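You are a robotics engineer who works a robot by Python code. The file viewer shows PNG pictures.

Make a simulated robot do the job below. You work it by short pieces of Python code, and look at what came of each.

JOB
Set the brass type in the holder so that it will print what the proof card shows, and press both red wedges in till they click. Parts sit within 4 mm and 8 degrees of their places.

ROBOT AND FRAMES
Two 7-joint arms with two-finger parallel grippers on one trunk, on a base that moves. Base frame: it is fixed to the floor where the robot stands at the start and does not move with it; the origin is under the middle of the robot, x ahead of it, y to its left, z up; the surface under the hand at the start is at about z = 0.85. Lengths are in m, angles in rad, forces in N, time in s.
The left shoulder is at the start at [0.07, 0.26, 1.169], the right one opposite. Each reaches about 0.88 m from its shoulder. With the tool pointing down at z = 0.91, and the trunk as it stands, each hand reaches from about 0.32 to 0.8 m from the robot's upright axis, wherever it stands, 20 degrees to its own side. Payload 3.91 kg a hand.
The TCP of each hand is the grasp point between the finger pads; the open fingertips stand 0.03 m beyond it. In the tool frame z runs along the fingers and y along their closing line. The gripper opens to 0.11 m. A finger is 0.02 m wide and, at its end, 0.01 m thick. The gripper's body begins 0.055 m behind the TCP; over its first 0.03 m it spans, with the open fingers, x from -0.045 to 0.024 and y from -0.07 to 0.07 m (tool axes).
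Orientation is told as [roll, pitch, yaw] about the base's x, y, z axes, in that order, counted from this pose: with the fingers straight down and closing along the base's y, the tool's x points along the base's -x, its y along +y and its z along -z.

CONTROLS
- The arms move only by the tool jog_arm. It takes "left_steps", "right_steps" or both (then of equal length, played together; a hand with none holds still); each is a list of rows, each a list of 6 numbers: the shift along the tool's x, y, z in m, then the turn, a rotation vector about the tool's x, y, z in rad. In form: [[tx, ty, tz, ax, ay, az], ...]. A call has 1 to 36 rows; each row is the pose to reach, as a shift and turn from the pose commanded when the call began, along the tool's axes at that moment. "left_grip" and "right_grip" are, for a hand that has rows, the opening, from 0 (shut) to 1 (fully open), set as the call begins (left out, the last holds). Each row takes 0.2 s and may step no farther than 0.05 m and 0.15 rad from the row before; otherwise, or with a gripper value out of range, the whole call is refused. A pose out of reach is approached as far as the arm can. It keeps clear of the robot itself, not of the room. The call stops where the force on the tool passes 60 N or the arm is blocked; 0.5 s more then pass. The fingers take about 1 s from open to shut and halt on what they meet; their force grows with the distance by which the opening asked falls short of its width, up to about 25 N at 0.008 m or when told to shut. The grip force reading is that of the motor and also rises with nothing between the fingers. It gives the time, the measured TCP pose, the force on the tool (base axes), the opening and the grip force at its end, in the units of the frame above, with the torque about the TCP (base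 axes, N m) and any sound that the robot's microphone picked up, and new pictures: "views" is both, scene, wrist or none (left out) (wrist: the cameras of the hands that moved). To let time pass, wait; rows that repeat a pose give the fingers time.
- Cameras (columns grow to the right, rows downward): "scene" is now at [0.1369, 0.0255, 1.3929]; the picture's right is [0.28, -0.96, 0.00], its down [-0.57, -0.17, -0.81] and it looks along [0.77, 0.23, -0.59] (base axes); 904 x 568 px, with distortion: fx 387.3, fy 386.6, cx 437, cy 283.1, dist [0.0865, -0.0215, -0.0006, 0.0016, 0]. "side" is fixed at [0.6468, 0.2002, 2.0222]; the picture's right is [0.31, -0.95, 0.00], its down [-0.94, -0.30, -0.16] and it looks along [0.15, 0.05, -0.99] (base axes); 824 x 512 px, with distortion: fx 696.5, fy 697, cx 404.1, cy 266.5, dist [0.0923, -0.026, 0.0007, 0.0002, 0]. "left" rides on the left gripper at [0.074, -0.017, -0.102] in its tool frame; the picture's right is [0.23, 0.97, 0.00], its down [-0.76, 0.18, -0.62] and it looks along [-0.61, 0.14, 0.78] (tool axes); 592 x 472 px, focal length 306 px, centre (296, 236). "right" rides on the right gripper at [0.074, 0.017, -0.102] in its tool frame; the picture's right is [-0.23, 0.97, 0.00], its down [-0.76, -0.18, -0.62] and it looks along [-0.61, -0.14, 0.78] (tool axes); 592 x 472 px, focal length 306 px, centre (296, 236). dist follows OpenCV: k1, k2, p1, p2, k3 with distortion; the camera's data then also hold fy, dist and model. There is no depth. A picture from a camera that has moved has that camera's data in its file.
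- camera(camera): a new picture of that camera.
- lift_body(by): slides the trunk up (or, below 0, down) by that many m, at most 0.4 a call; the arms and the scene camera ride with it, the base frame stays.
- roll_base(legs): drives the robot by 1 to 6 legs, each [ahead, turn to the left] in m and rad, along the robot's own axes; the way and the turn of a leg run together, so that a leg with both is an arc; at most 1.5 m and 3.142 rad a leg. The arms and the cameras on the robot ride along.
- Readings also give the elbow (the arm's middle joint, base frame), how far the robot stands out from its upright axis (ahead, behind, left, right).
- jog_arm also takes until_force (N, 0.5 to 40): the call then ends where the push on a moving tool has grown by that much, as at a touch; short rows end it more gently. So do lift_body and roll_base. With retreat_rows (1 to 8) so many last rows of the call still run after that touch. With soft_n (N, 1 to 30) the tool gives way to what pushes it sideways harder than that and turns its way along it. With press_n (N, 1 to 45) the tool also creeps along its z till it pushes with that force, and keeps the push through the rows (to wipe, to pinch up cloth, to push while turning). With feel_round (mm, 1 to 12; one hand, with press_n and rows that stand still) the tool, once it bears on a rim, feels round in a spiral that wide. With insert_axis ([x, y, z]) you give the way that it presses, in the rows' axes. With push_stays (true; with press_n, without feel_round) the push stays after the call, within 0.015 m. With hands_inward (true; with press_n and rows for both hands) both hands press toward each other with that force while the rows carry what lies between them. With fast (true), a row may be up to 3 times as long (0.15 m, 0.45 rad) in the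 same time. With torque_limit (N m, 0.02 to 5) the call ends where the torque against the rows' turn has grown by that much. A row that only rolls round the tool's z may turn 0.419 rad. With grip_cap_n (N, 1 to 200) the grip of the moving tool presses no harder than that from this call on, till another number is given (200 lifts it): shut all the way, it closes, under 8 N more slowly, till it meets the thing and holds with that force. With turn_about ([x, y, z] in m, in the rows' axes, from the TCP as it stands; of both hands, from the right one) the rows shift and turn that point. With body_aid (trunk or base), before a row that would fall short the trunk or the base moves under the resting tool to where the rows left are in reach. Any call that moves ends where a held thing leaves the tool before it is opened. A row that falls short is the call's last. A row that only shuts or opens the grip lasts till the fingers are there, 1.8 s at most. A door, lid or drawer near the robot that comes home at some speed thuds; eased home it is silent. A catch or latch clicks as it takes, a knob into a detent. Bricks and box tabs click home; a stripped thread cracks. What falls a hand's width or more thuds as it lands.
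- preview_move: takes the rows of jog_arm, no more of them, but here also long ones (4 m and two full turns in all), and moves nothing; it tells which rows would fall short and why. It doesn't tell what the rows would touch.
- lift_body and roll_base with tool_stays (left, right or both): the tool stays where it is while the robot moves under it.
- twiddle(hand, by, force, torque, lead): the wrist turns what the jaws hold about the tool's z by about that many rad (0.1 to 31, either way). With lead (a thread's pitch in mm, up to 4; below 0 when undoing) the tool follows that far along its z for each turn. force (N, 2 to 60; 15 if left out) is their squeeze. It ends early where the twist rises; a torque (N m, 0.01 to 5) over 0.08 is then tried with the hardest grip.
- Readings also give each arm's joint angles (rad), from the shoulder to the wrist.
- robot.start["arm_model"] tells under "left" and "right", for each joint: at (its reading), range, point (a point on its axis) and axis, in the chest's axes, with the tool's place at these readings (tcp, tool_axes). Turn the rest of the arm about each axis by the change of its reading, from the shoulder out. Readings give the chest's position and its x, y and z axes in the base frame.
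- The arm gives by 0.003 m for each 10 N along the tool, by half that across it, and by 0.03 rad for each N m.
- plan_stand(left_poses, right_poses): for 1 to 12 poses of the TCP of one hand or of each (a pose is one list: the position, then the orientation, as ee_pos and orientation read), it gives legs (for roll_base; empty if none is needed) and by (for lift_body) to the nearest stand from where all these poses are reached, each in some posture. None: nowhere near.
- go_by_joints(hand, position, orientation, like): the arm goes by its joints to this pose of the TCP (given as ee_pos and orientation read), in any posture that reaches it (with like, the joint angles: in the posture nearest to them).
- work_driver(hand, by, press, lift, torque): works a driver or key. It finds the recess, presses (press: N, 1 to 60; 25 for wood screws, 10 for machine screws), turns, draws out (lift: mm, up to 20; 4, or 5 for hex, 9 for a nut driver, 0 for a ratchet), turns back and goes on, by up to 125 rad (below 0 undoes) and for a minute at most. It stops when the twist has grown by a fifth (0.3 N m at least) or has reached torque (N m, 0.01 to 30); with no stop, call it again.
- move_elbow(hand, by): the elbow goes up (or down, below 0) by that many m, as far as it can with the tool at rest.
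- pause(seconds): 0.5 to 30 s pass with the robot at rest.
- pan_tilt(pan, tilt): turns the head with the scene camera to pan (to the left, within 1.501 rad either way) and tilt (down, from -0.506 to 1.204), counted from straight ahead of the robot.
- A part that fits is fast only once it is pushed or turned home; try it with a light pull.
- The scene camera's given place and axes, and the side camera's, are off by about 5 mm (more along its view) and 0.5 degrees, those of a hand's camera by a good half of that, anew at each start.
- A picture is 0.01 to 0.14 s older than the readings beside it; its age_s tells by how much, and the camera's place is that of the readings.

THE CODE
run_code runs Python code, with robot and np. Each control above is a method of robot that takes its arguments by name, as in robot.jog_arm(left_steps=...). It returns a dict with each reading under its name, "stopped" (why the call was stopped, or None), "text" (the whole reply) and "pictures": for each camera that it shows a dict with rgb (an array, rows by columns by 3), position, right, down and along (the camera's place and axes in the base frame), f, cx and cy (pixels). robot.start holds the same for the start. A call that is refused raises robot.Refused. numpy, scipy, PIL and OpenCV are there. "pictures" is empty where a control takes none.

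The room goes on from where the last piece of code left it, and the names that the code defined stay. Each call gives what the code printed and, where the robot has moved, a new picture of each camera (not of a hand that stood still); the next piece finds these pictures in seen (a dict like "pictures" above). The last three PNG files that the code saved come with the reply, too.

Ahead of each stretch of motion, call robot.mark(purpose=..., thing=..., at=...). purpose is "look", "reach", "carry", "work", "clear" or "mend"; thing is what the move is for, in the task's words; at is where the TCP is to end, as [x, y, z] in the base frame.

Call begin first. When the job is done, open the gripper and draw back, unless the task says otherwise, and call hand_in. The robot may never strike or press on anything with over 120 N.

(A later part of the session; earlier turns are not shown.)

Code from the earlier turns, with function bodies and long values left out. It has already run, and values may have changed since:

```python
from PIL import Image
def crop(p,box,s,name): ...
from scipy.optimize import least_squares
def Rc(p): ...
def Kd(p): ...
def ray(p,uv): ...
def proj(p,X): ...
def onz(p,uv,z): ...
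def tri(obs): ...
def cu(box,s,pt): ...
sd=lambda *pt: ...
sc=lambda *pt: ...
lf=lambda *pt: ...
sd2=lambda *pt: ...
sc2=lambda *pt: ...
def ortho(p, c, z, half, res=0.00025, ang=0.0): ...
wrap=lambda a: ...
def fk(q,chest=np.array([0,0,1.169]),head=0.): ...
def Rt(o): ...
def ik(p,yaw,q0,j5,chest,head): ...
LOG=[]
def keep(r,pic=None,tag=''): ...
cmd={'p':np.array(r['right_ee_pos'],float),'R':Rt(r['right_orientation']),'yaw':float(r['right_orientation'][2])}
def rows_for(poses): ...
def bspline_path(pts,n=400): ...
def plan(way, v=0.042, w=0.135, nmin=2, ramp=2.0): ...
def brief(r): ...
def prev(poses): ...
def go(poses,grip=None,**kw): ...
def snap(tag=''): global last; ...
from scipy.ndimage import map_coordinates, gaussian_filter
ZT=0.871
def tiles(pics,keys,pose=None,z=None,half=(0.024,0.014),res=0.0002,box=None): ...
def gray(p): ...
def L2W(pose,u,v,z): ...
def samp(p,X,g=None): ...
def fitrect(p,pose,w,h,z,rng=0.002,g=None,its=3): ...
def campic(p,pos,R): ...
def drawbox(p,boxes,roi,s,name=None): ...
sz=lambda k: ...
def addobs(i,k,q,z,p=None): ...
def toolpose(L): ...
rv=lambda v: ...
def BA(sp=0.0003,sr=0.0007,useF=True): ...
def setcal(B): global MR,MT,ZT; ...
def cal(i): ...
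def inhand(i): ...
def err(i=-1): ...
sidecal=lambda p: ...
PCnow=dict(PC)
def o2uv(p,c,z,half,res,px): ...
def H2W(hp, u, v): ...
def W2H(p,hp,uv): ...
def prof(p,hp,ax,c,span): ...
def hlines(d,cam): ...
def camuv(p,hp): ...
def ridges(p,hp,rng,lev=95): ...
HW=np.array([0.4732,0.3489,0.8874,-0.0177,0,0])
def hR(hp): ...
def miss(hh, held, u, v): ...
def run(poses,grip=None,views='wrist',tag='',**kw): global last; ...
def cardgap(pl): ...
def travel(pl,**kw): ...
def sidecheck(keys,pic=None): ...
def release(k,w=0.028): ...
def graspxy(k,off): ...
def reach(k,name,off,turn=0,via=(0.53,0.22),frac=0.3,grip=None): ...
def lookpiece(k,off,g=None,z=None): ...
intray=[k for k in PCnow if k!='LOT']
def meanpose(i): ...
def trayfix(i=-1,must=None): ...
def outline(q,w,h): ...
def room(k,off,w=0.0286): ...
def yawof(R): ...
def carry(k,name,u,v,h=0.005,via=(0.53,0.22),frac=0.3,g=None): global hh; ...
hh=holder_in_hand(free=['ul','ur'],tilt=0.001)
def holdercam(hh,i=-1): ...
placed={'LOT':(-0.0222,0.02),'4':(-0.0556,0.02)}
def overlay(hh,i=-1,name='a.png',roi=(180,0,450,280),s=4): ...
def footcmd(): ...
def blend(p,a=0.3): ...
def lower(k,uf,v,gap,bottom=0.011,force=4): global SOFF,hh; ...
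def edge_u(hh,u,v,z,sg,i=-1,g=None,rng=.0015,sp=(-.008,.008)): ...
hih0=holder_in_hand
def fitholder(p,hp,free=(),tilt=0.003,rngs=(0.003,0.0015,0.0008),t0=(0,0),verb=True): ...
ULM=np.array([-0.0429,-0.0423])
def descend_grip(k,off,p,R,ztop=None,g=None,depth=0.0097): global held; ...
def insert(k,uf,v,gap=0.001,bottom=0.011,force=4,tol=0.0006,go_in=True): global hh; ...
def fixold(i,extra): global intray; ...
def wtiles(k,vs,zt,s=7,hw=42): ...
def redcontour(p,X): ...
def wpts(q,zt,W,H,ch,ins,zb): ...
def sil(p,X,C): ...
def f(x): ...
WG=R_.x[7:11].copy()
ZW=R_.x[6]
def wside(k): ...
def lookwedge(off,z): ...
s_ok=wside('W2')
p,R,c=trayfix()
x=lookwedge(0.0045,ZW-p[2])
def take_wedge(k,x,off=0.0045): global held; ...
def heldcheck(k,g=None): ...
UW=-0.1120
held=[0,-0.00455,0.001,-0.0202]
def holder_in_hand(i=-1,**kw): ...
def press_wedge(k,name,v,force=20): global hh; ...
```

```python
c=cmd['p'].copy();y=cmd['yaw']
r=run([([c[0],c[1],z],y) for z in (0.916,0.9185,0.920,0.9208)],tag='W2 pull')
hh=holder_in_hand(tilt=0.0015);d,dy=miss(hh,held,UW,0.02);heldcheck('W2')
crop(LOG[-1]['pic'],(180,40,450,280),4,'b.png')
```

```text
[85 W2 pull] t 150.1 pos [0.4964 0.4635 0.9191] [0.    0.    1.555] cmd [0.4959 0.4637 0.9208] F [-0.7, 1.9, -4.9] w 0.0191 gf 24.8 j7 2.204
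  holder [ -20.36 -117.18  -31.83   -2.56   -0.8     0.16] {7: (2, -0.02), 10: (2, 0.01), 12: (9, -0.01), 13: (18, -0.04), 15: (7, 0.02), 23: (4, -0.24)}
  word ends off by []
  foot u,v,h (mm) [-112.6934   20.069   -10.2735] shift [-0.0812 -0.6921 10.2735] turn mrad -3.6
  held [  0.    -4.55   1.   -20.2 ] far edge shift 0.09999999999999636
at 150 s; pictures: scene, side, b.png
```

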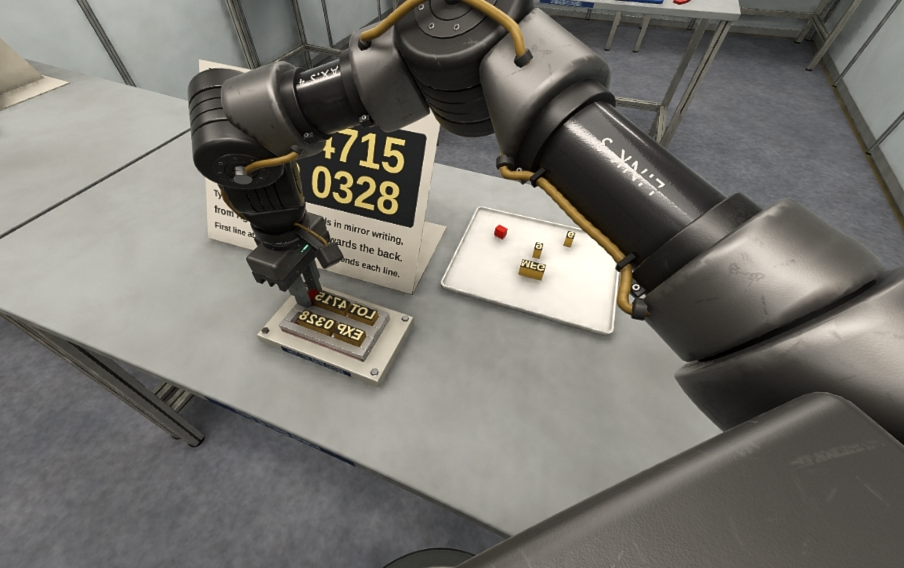

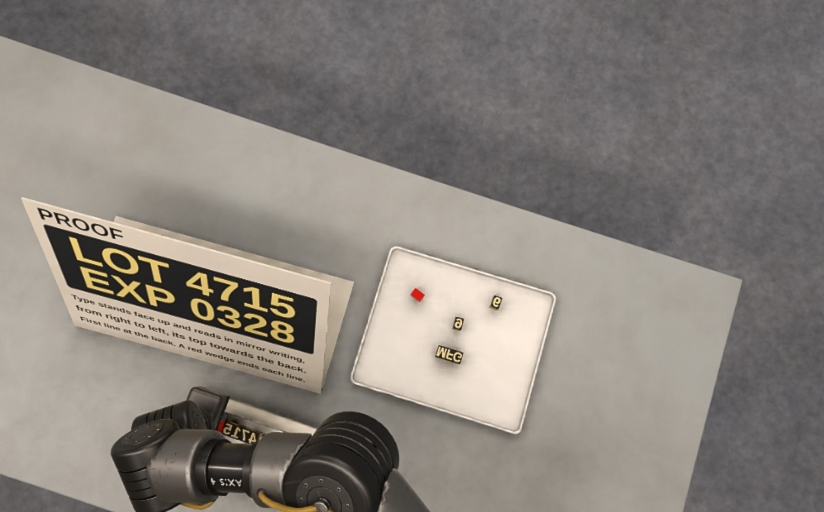

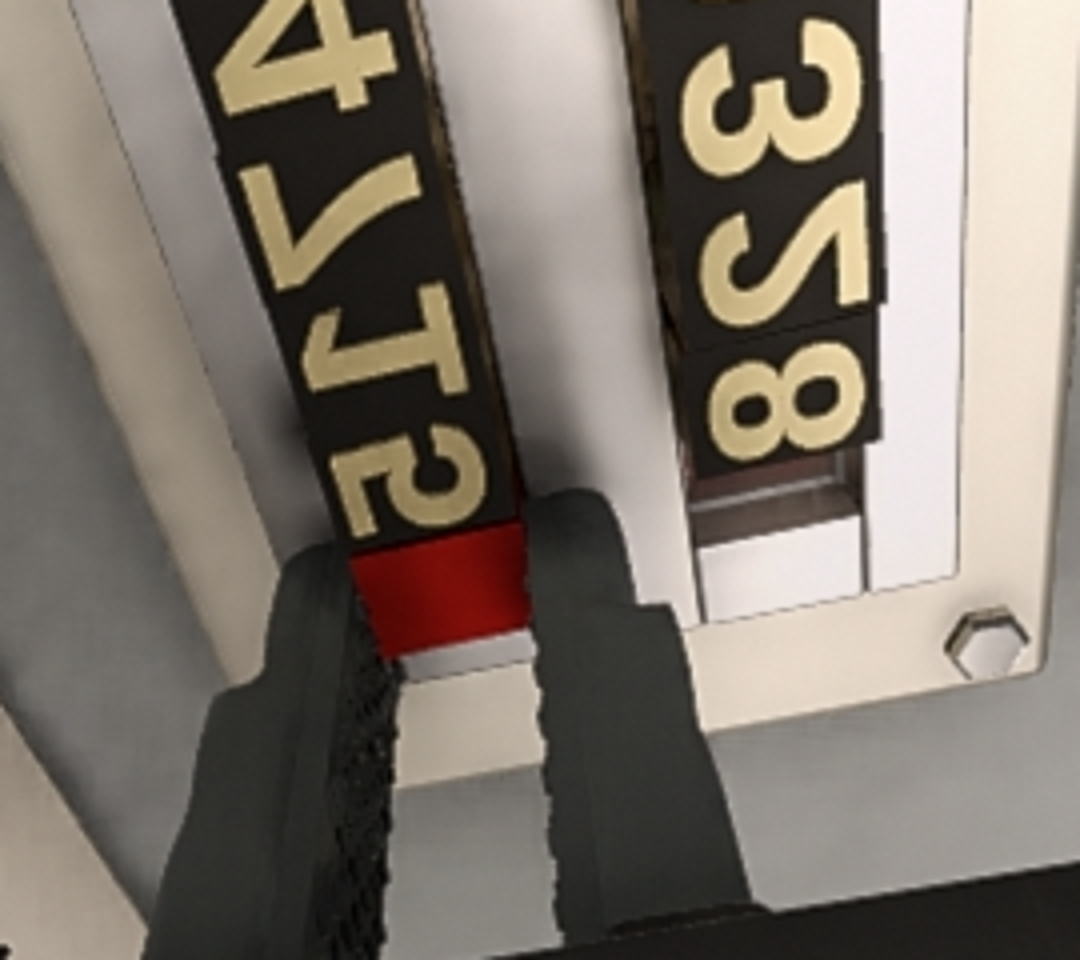

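```python
placed['W2']=(UW,0.02)
s_ok=wside('W1')
release('red wedge of the first line',0.027)
assert s_ok
r=reach('W1','red wedge for the second line',0.0042,frac=0.4,via=(0.53,0.215))
p,R,c=trayfix()
x=lookwedge(0.0042,ZW-p[2])
Image.fromarray(ortho(sidecal(robot.camera(camera='side')['pictures']['side']),H2W(HW,-0.06,0),0.9,(0.09,0.055),0.0002,HW[3])[:,::-1]).save('b.png')
```

```text
side W1 [-0.9  0.2 -0.2] 0.014899999999999995 0.019949999999999996
[86 release] t 151.6 pos [0.4967 0.4635 0.9189] [-0.002  0.     1.555] cmd [0.4959 0.4637 0.9208] F [-0.2, 0.2, -0.3] w 0.0272 gf 0.2 j7 2.201
card gap 0.047
15 rows: every row is in reach
[87 W1 hover] t 155.1 pos [0.785  0.2257 0.9165] [-0.001  0.     2.812] cmd [0.7853 0.228  0.914 ] F [0.5, 0.1, -0.1] w 0.0272 gf 0.2 j7 0.271
  tray fix ['6', 'MFG'] res [ 0.1 -0.  -0.1  0. ] true-cmd [-0.77 -1.31  1.78] [ 1.2 -1.2 -0.2]
  wedge in hand [  2.05  -3.98  -0.46 -41.09] z prior -40.84 res 0.14
at 155 s; pictures: scene, right, side, a.png, b.png
```

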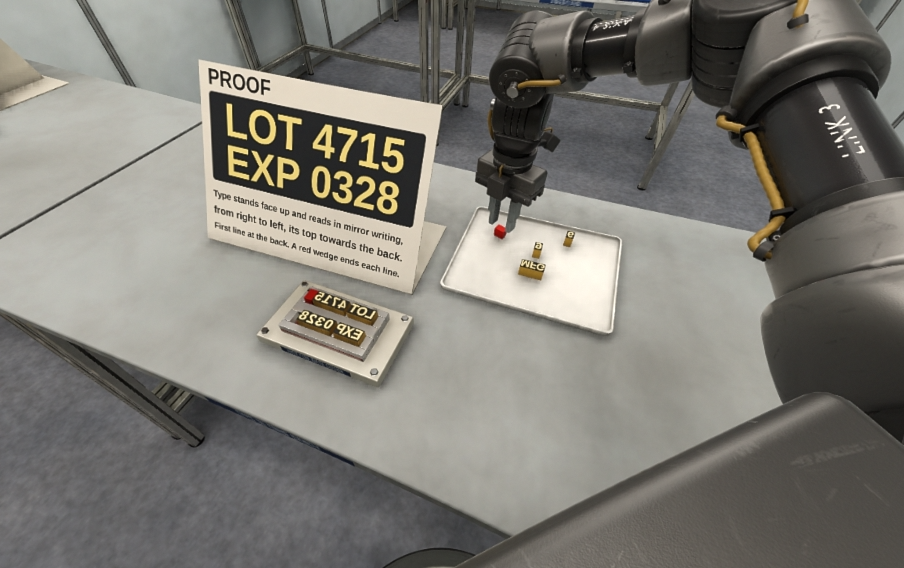

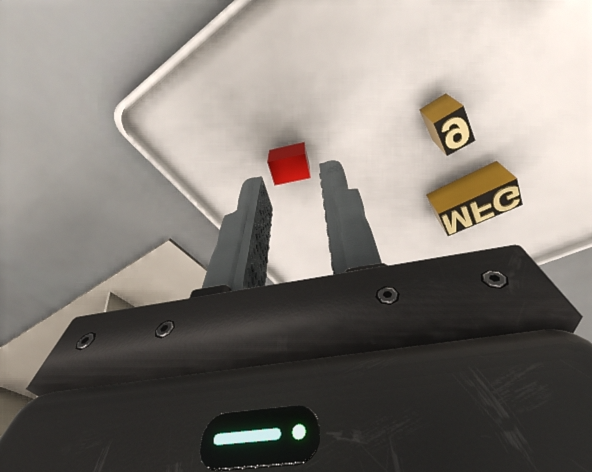

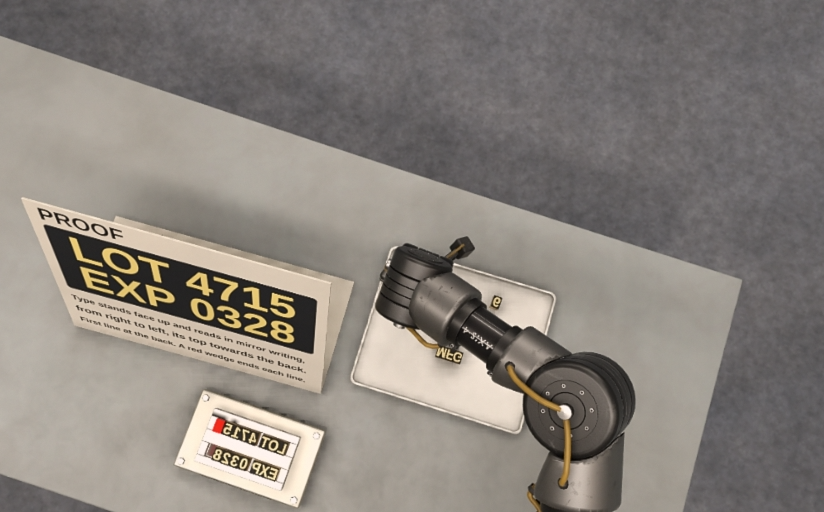

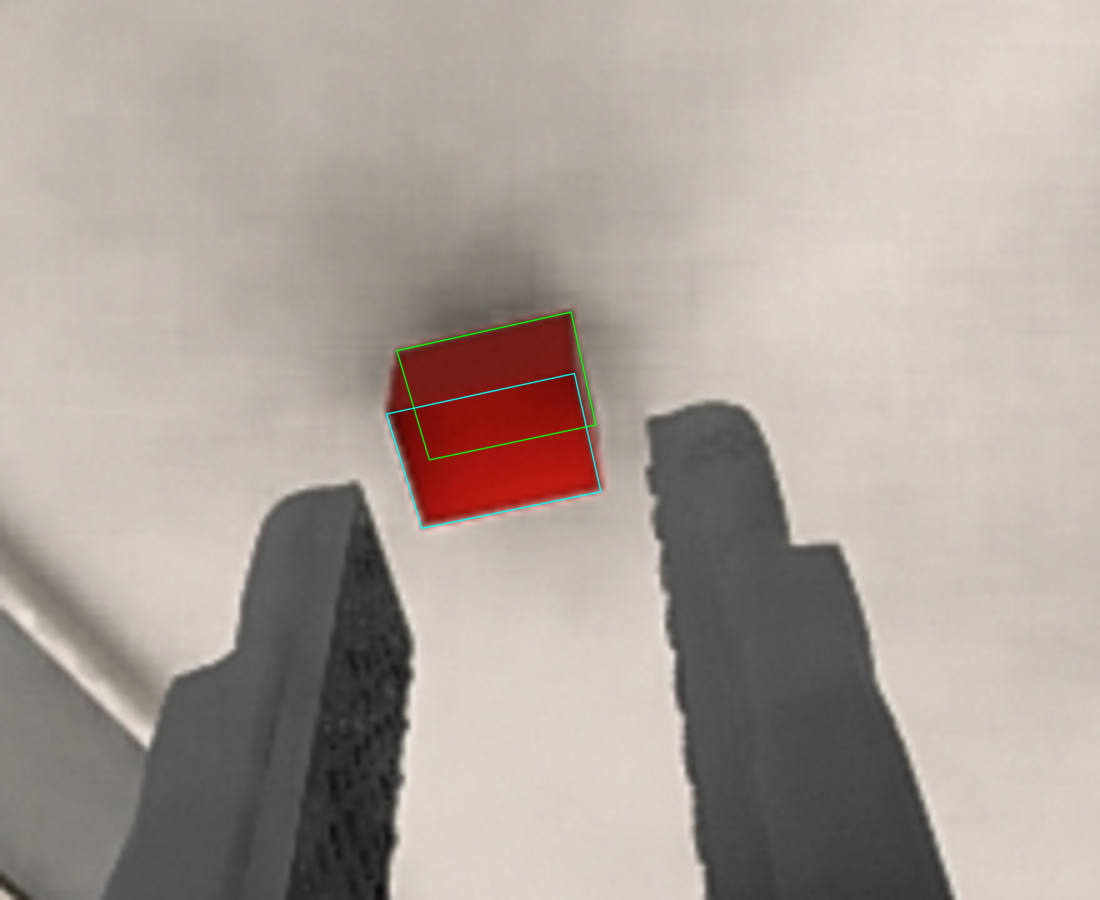

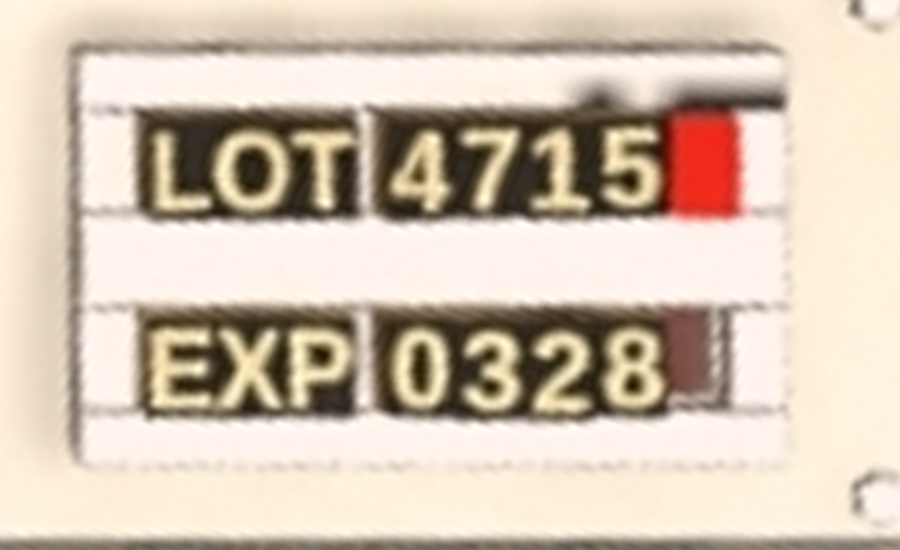

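```python
take_wedge('W1',x,0.0042);held[1]-=0.0002;heldcheck('W1')
OFFS=np.array([-0.0009,0.002,0.0003])
d,dy=carry('W1','red wedge for the second line',UW-0.003,-0.02,h=0.0045,frac=0.4,via=(0.52,0.215))
overlay(hh,roi=(130,0,410,290))
drawbox(inhand(-1),[(held[:3],0.0138,0.0198,held[3]-0.0168,held[3]-0.0008)],(250,140,335,215),12,'b.png');
h82=holder_in_hand(82,tilt=0.0015,verb=False)
Image.fromarray(np.vstack([ortho(cc,(-0.02,0.078),0.0138,(0.036,0.014),0.00007) for cc in (holdercam(hh),holdercam(h82,82))])).save('c.png')
```

```text
[88 W1 pre] t 156.0 pos [0.7872 0.2282 0.8966] [-0.003  0.     2.803] cmd [0.7856 0.2294 0.8944] F [0.9, 0.3, 0.1] w 0.0272 gf 0.1 j7 0.276
  tray fix ['6'] res [-0. -0.] true-cmd [ 0.55 -0.53  1.54] [ 1.8 -1.4 -2.2]
  wedge in hand [ -0.48  -2.61   0.04 -22.29] z prior -21.02 res 0.28
[89 W1 grip] t 156.8 pos [0.7873 0.2284 0.8964] [-0.003  0.002  2.803] cmd [0.7856 0.2294 0.8944] F [0.3, -0.2, 1.2] w 0.0191 gf 25.3 j7 0.276
  held [  0.      -2.7073   1.     -21.188 ] far edge shift 0.09999999999999636
card gap 0.045
18 rows: every row is in reach
[90 W1 over] t 160.9 pos [0.4567 0.4651 0.9339] [0.002 0.005 1.556] cmd [0.4562 0.4649 0.9348] F [-0.4, 0.7, -0.3] w 0.0189 gf 25.3 j7 2.262
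  held [  0.      -2.7073   1.     -21.188 ] far edge shift 0.1499999999999965
  holder [  19.07 -117.85  -46.46   -3.52    4.15   -0.76] {5: (1, 0.29), 12: (14, -0.0), 13: (18, 0.0), 15: (1, 0.0)}
  word ends off by [-0.8]
  foot u,v,h (mm) [-114.2894  -19.4715    2.8112] shift [-0.5158  0.7198 -2.8112] turn mrad -4.5
  word ends off by []
at 161 s; pictures: scene, right, side, a.png, b.png, c.png
```

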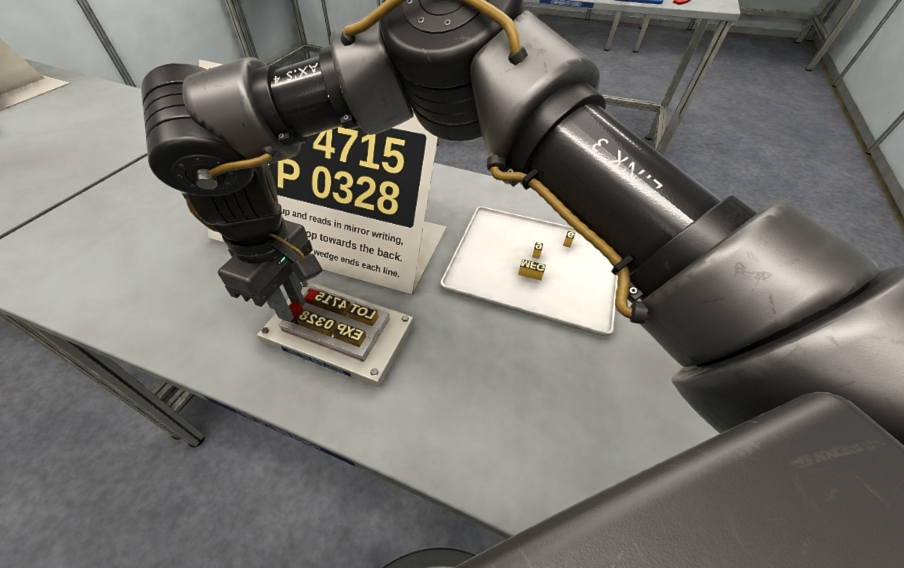

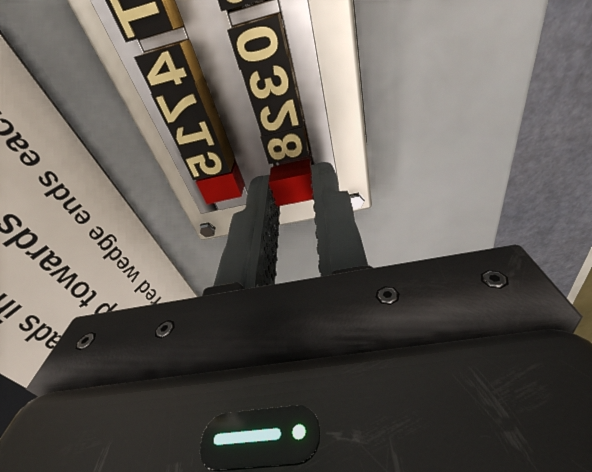

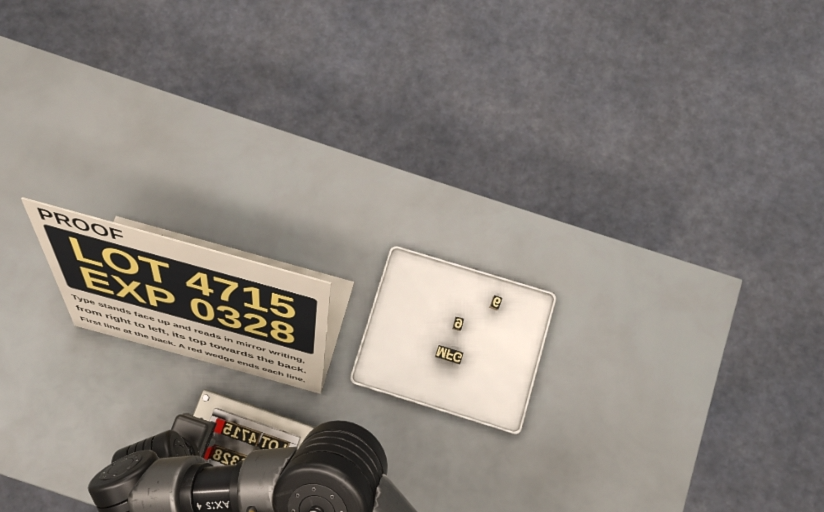

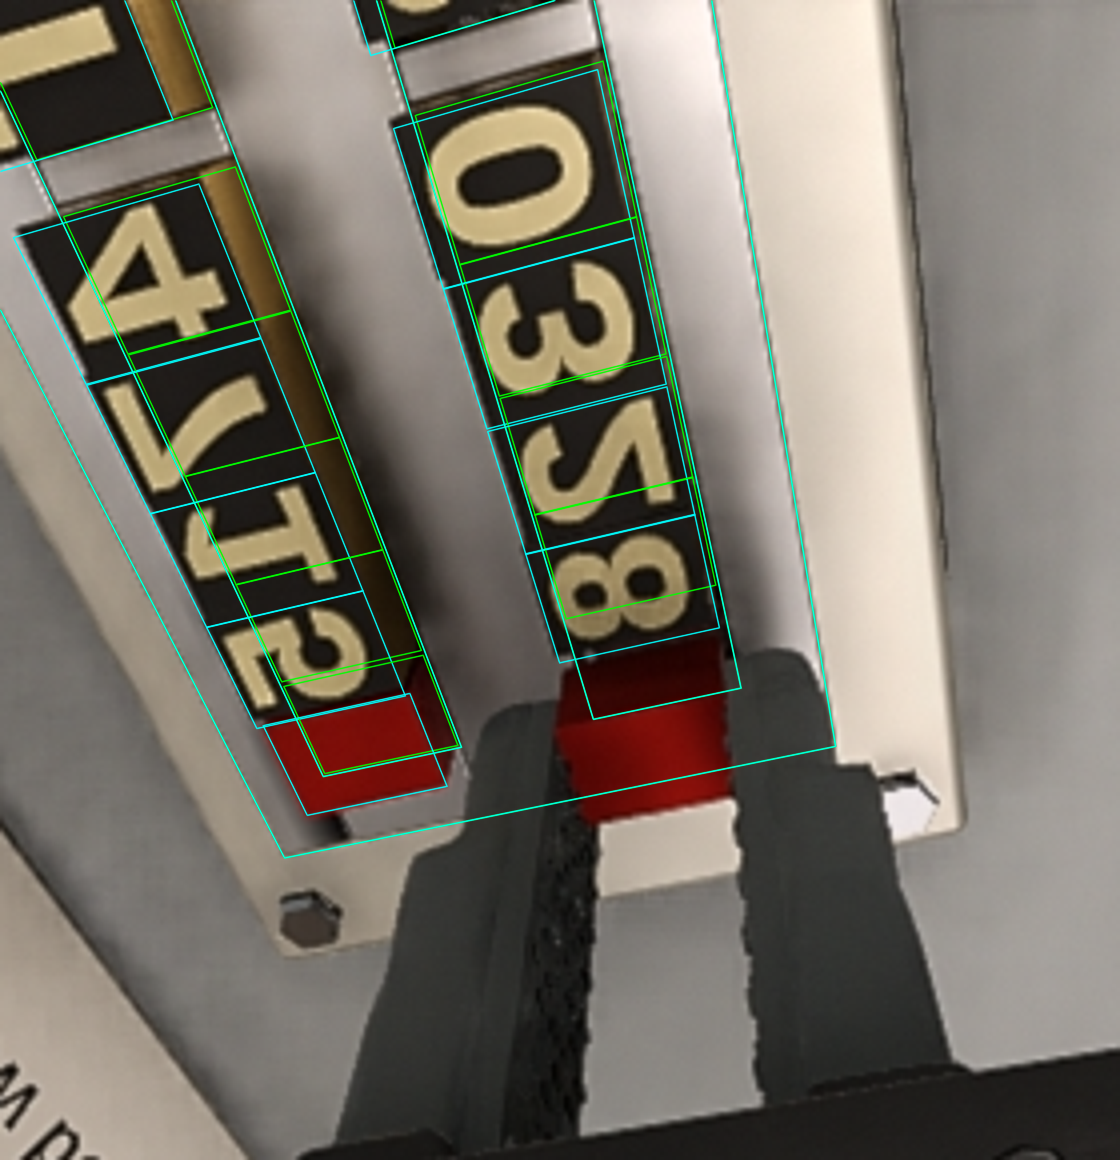

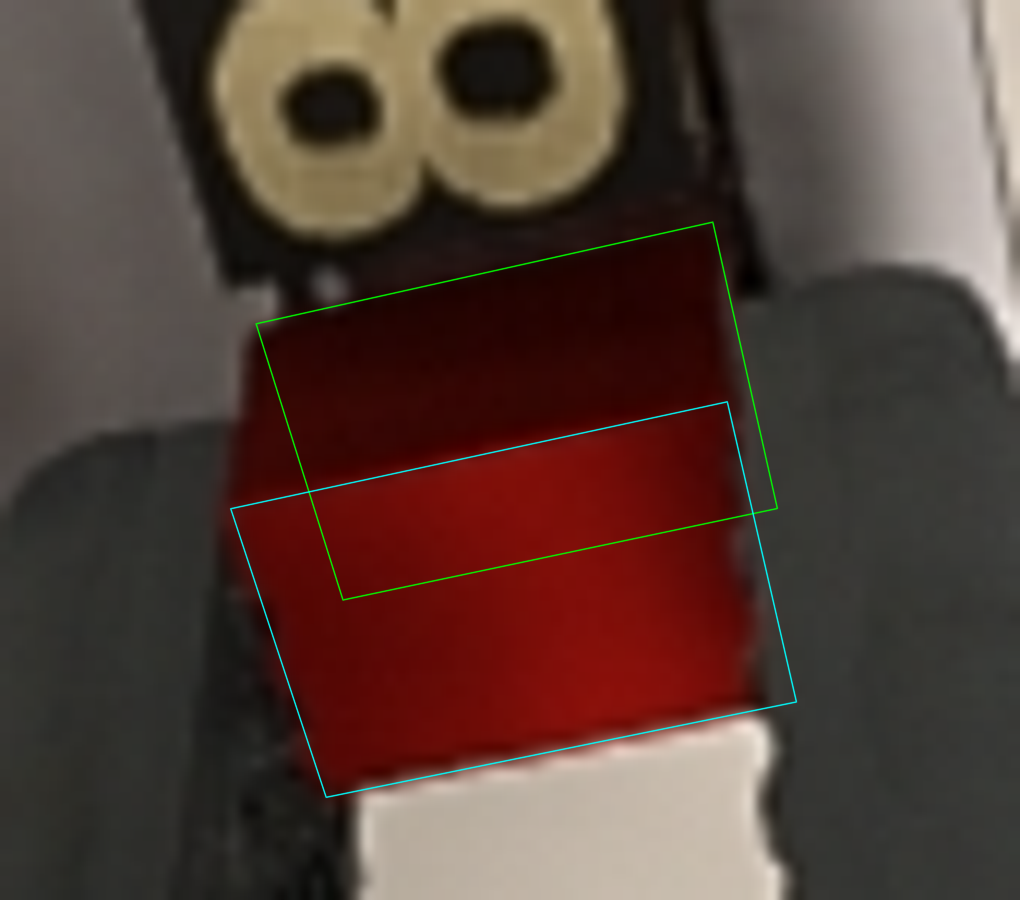

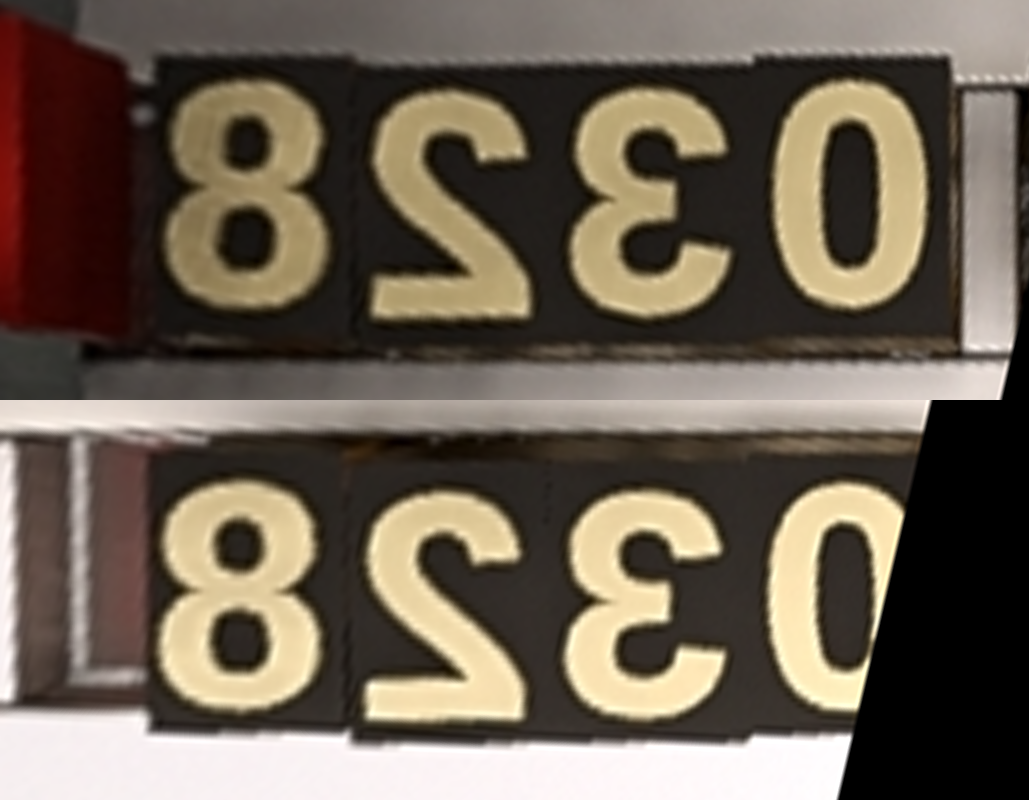

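```python
UW=-0.1117
r=press_wedge('W1','red wedge of the second line',-0.02)
if 'snap' in r['text'] or 'click' in r['text']:
    c=cmd['p'].copy();y=cmd['yaw'];Fz=r['right_ft_force'][2]
    up=max(Fz,0)*0.0004+0.0017
    r=run([(c+[0,0,up*a],y) for a in (.4,.7,.9,1)],tag='W1 pull')
    hh=holder_in_hand(tilt=0.0015);d,dy=miss(hh,held,UW,-0.02);heldcheck('W1')
    crop(LOG[-1]['pic'],(150,40,420,280),4,'b.png')
```

```text
word ends off by [-0.85]
  foot u,v,h (mm) [-114.252   -19.4596    2.7697] shift [-0.5819 -2.3421 -2.7697] turn mrad -4.4
[91 W1 rim] t 161.5 pos [0.457  0.4622 0.9328] [0.001 0.006 1.554] cmd [0.4557 0.4626 0.9331] F [0.2, -0.2, 0.0] w 0.0189 gf 25.3 j7 2.269
  holder [  18.8  -114.95  -45.43   -3.56    5.42   -1.98] {5: (1, 0.26), 12: (14, -0.0), 13: (18, 0.0), 21: (3, 0.0)}
  word ends off by [-0.1]
  foot u,v,h (mm) [-112.0879  -19.1953    1.6663] shift [-0.8079 -0.1736 -1.6663] turn mrad -4.6
  offset [ 0.3246  1.4161 -0.864 ]
[92 W1 press] t 164.3 pos [0.4565 0.4628 0.9211] [-0.002 -0.001  1.553] cmd [0.4551 0.4625 0.9155] F [1.7, 2.7, 10.6] w 0.0189 gf 25.2 j7 2.274
  >> heard: snap
['left_moment: [-0.01, 0.0, 0.03]', 'right_moment: [-0.09, -0.01, 0.05]']
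  holder [  19.84 -116.02  -32.16    0.33   -0.73    2.62] {5: (1, 0.25), 7: (1, -0.06), 12: (13, 0.0), 13: (13, -0.0), 15: (2, 0.0)}
  word ends off by [-0.45]
  foot u,v,h (mm) [-112.8742  -19.7761  -10.9977] shift [-0.2446 -1.1701 10.9977] turn mrad -0.7
  held [  0.      -2.7073   1.     -21.188 ] far edge shift 0.19999999999999618
[93 W1 pull] t 165.2 pos [0.4565 0.4628 0.9211] [-0.002 -0.001  1.553] cmd [0.4551 0.4625 0.9214] F [1.1, 2.8, -3.7] w 0.0189 gf 25.3 j7 2.276
  holder [  19.81 -116.04  -32.14    0.12   -0.59    2.63] {5: (1, 0.26), 7: (1, -0.06), 12: (12, 0.01), 13: (13, 0.0), 15: (2, -0.0)}
  word ends off by [-0.5]
  foot u,v,h (mm) [-112.8444  -19.7646  -11.0327] shift [-0.2556 -1.14   11.0327] turn mrad -0.9
  held [  0.      -2.7073   1.     -21.188 ] far edge shift 0.19999999999999618
at 165 s; pictures: scene, right, side, b.png
```

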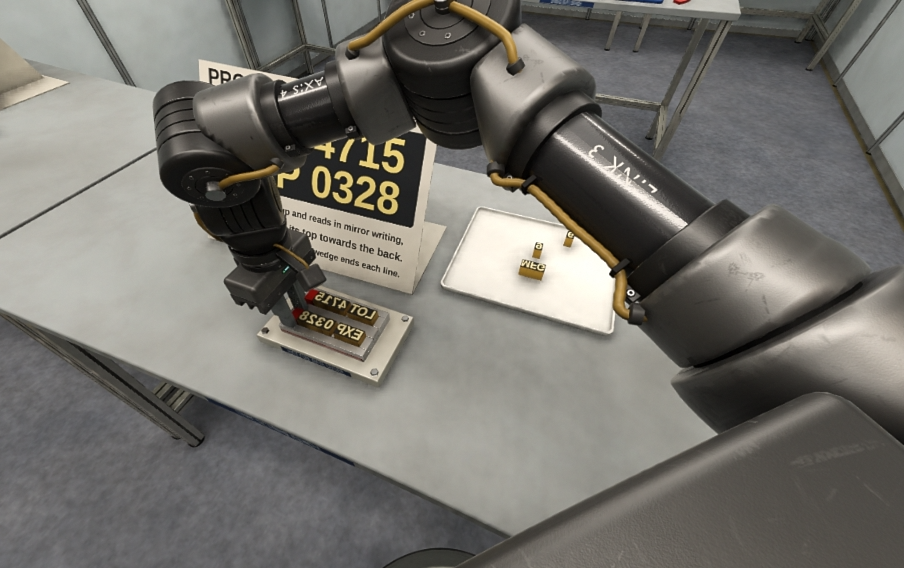

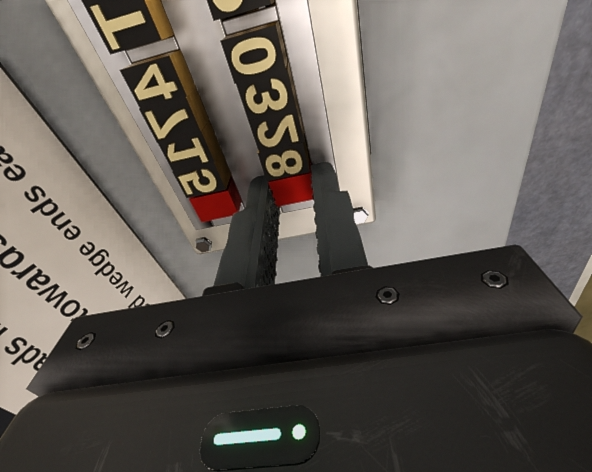

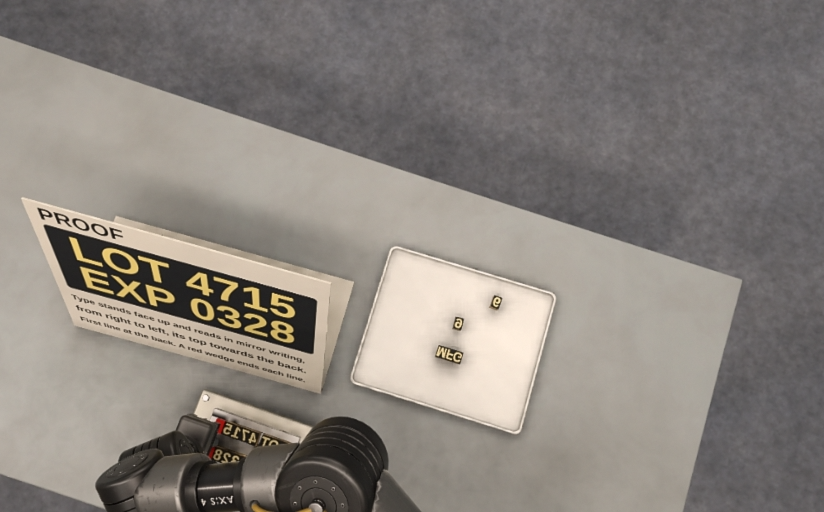

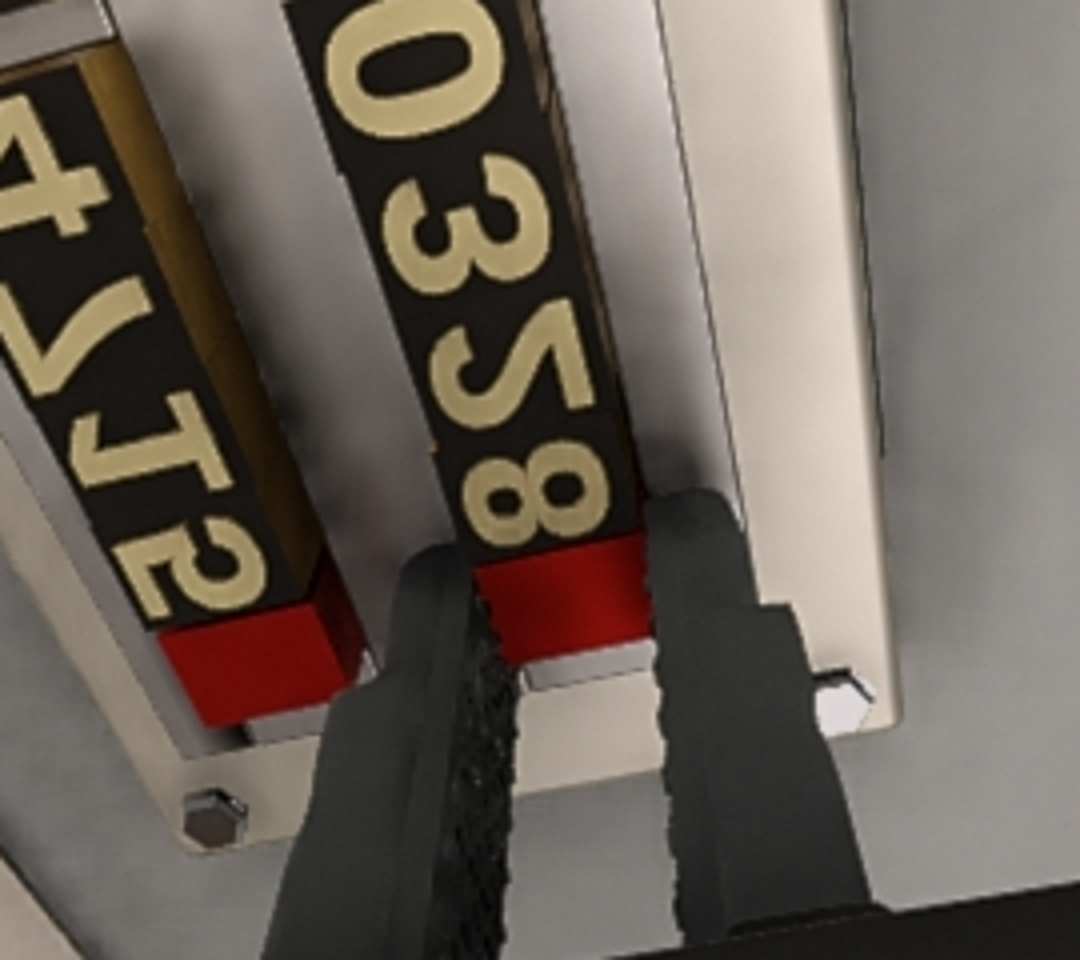

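```python
placed['W1']=(-0.112,-0.02)
robot.mark(purpose="clear",thing="red wedge of the second line",at=[0.47,0.25,1.06])
run([(cmd['p'],cmd['yaw'])],grip=0.027,tag='release')
c=cmd['p'].copy();y=cmd['yaw']
pl=plan([(c[0],c[1],0.96,y),(c[0],c[1],1.02,y),(0.47,0.25,1.06,y)],v=0.035)
print(cardgap(pl),[p[2].round(3) for p,_ in pl]);t=prev(pl);assert 'short' not in t
n=next(i for i,(p,_) in enumerate(pl) if p[2]>0.95)+1
run(pl[:n],tag='lift');run(pl[n:],grip=0.11,tag='clear')
sp=robot.camera(camera='side')['pictures']['side']
sidecheck(['6','9','MFG'],sp)
Image.fromarray(ortho(sidecal(sp),H2W(HW,-0.06,0),0.9,(0.09,0.055),0.0002,HW[3])[:,::-1]).save('a.png')
crop(robot.camera(camera='scene')['pictures']['scene'],(245,270,425,395),6,'b.png')
Image.fromarray(ortho(cal(-1),H2W(HW,-0.06,0),0.9,(0.09,0.055),0.0002,HW[3])).save('c.png')
```

```text
[94 release] t 166.6 pos [0.4553 0.4626 0.9201] [-0.002  0.001  1.553] cmd [0.4551 0.4625 0.9214] F [0.1, 0.5, -0.5] w 0.0269 gf 0.1 j7 2.276
0.10914606665528007 [np.float64(0.93), np.float64(0.954), np.float64(0.988), np.float64(1.01), np.float64(1.022), np.float64(1.032), np.float64(1.04), np.float64(1.047), np.float64(1.054), np.float64(1.058), np.float64(1.06)]
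11 rows: every row is in reach
[95 lift] t 167.6 pos [0.4555 0.4615 0.9555] [-0.002 -0.001  1.553] cmd [0.4551 0.4625 0.9545] F [0.7, 0.2, -0.2] w 0.0269 gf 0.1 j7 2.272
[96 clear] t 169.8 pos [0.4715 0.2508 1.0609] [-0.006  0.003  1.552] cmd [0.47 0.25 1.06] F [0.8, 0.2, 0.2] w 0.11 gf 0.1 j7 2.669
  side 6 [-0.4  0.1  0. ] 14.8 20.8
  side 9 [ 0.1  0.  -0.5] 14.9 20.5
  side MFG [-0.1  0.1  0. ] 43.1 20.4
at 170 s; pictures: scene, right, side, a.png, b.png, c.png
```

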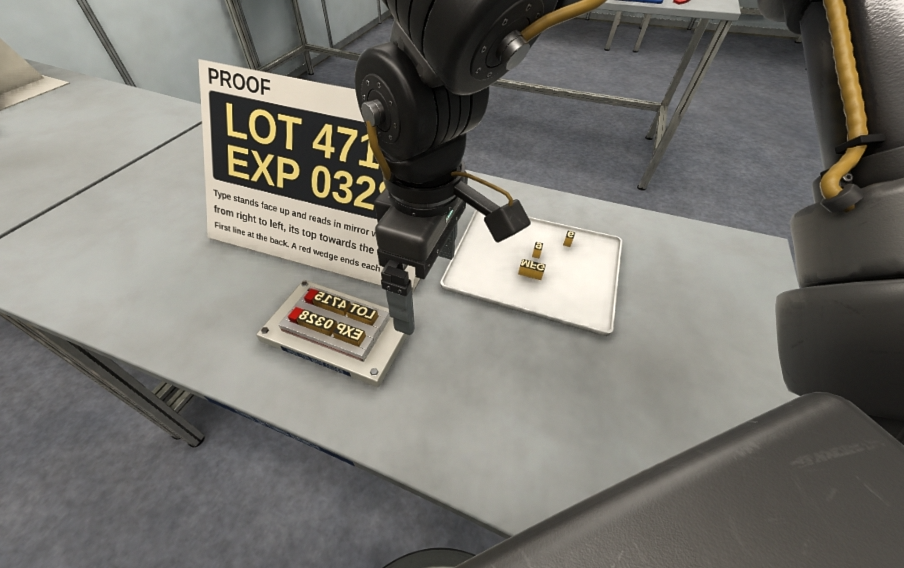

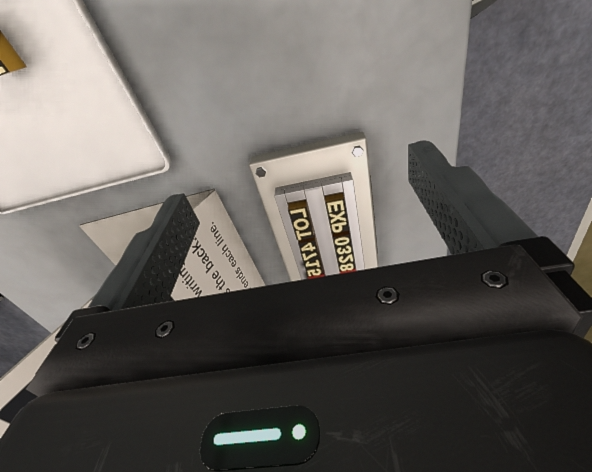

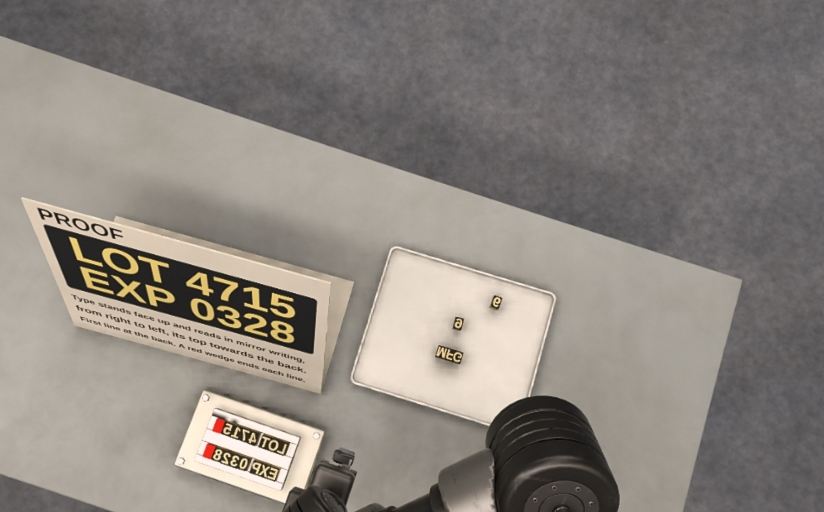

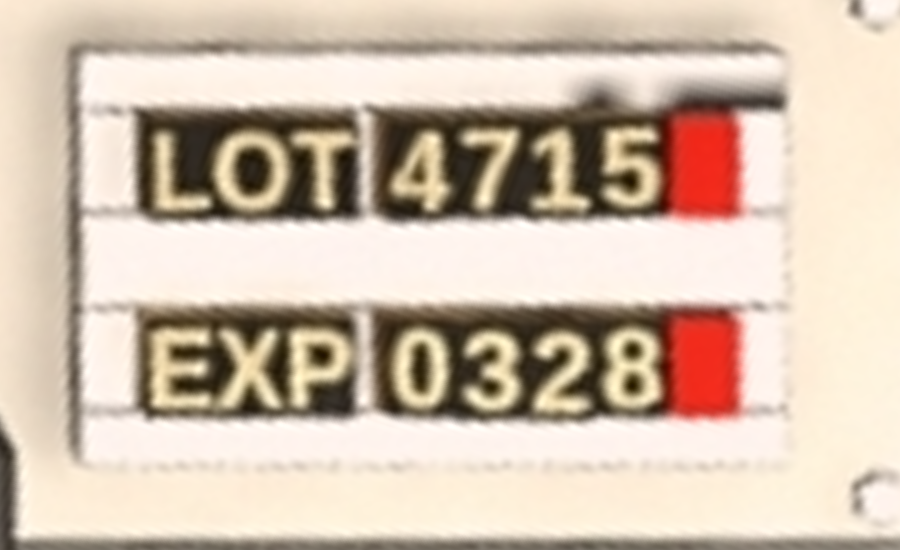

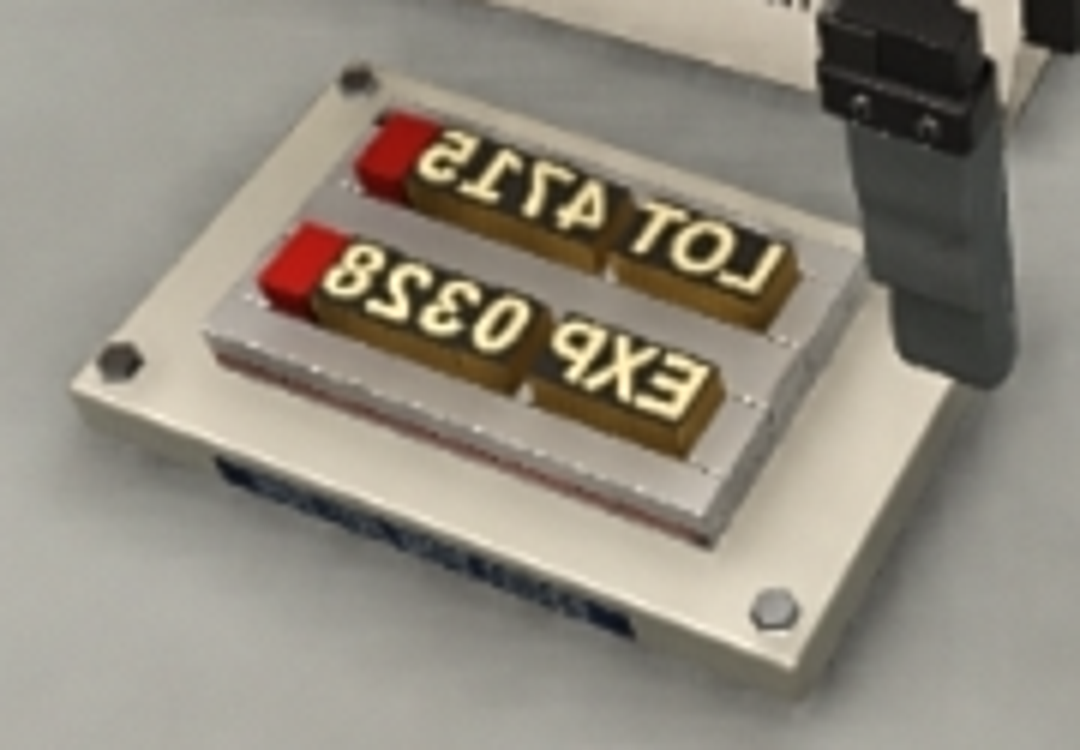

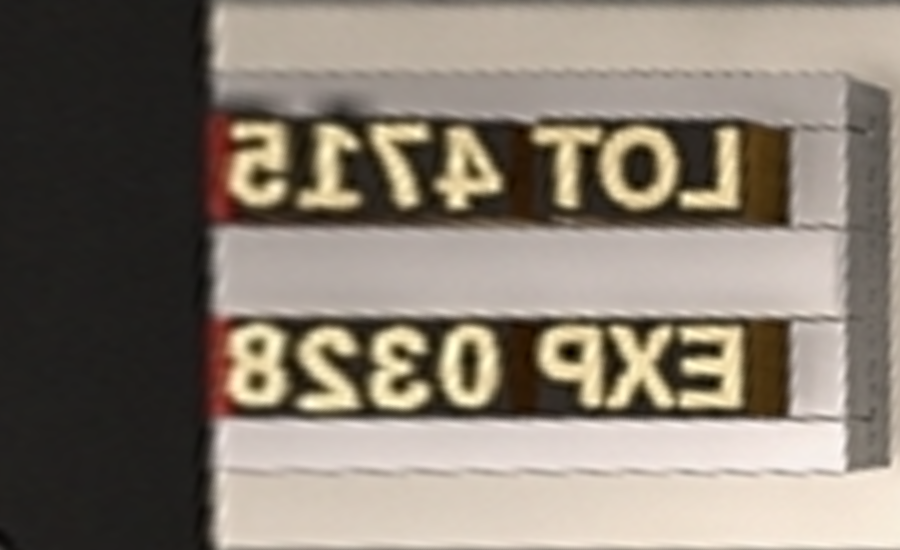

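Request:
hand_in()

```text
Handed in.
```

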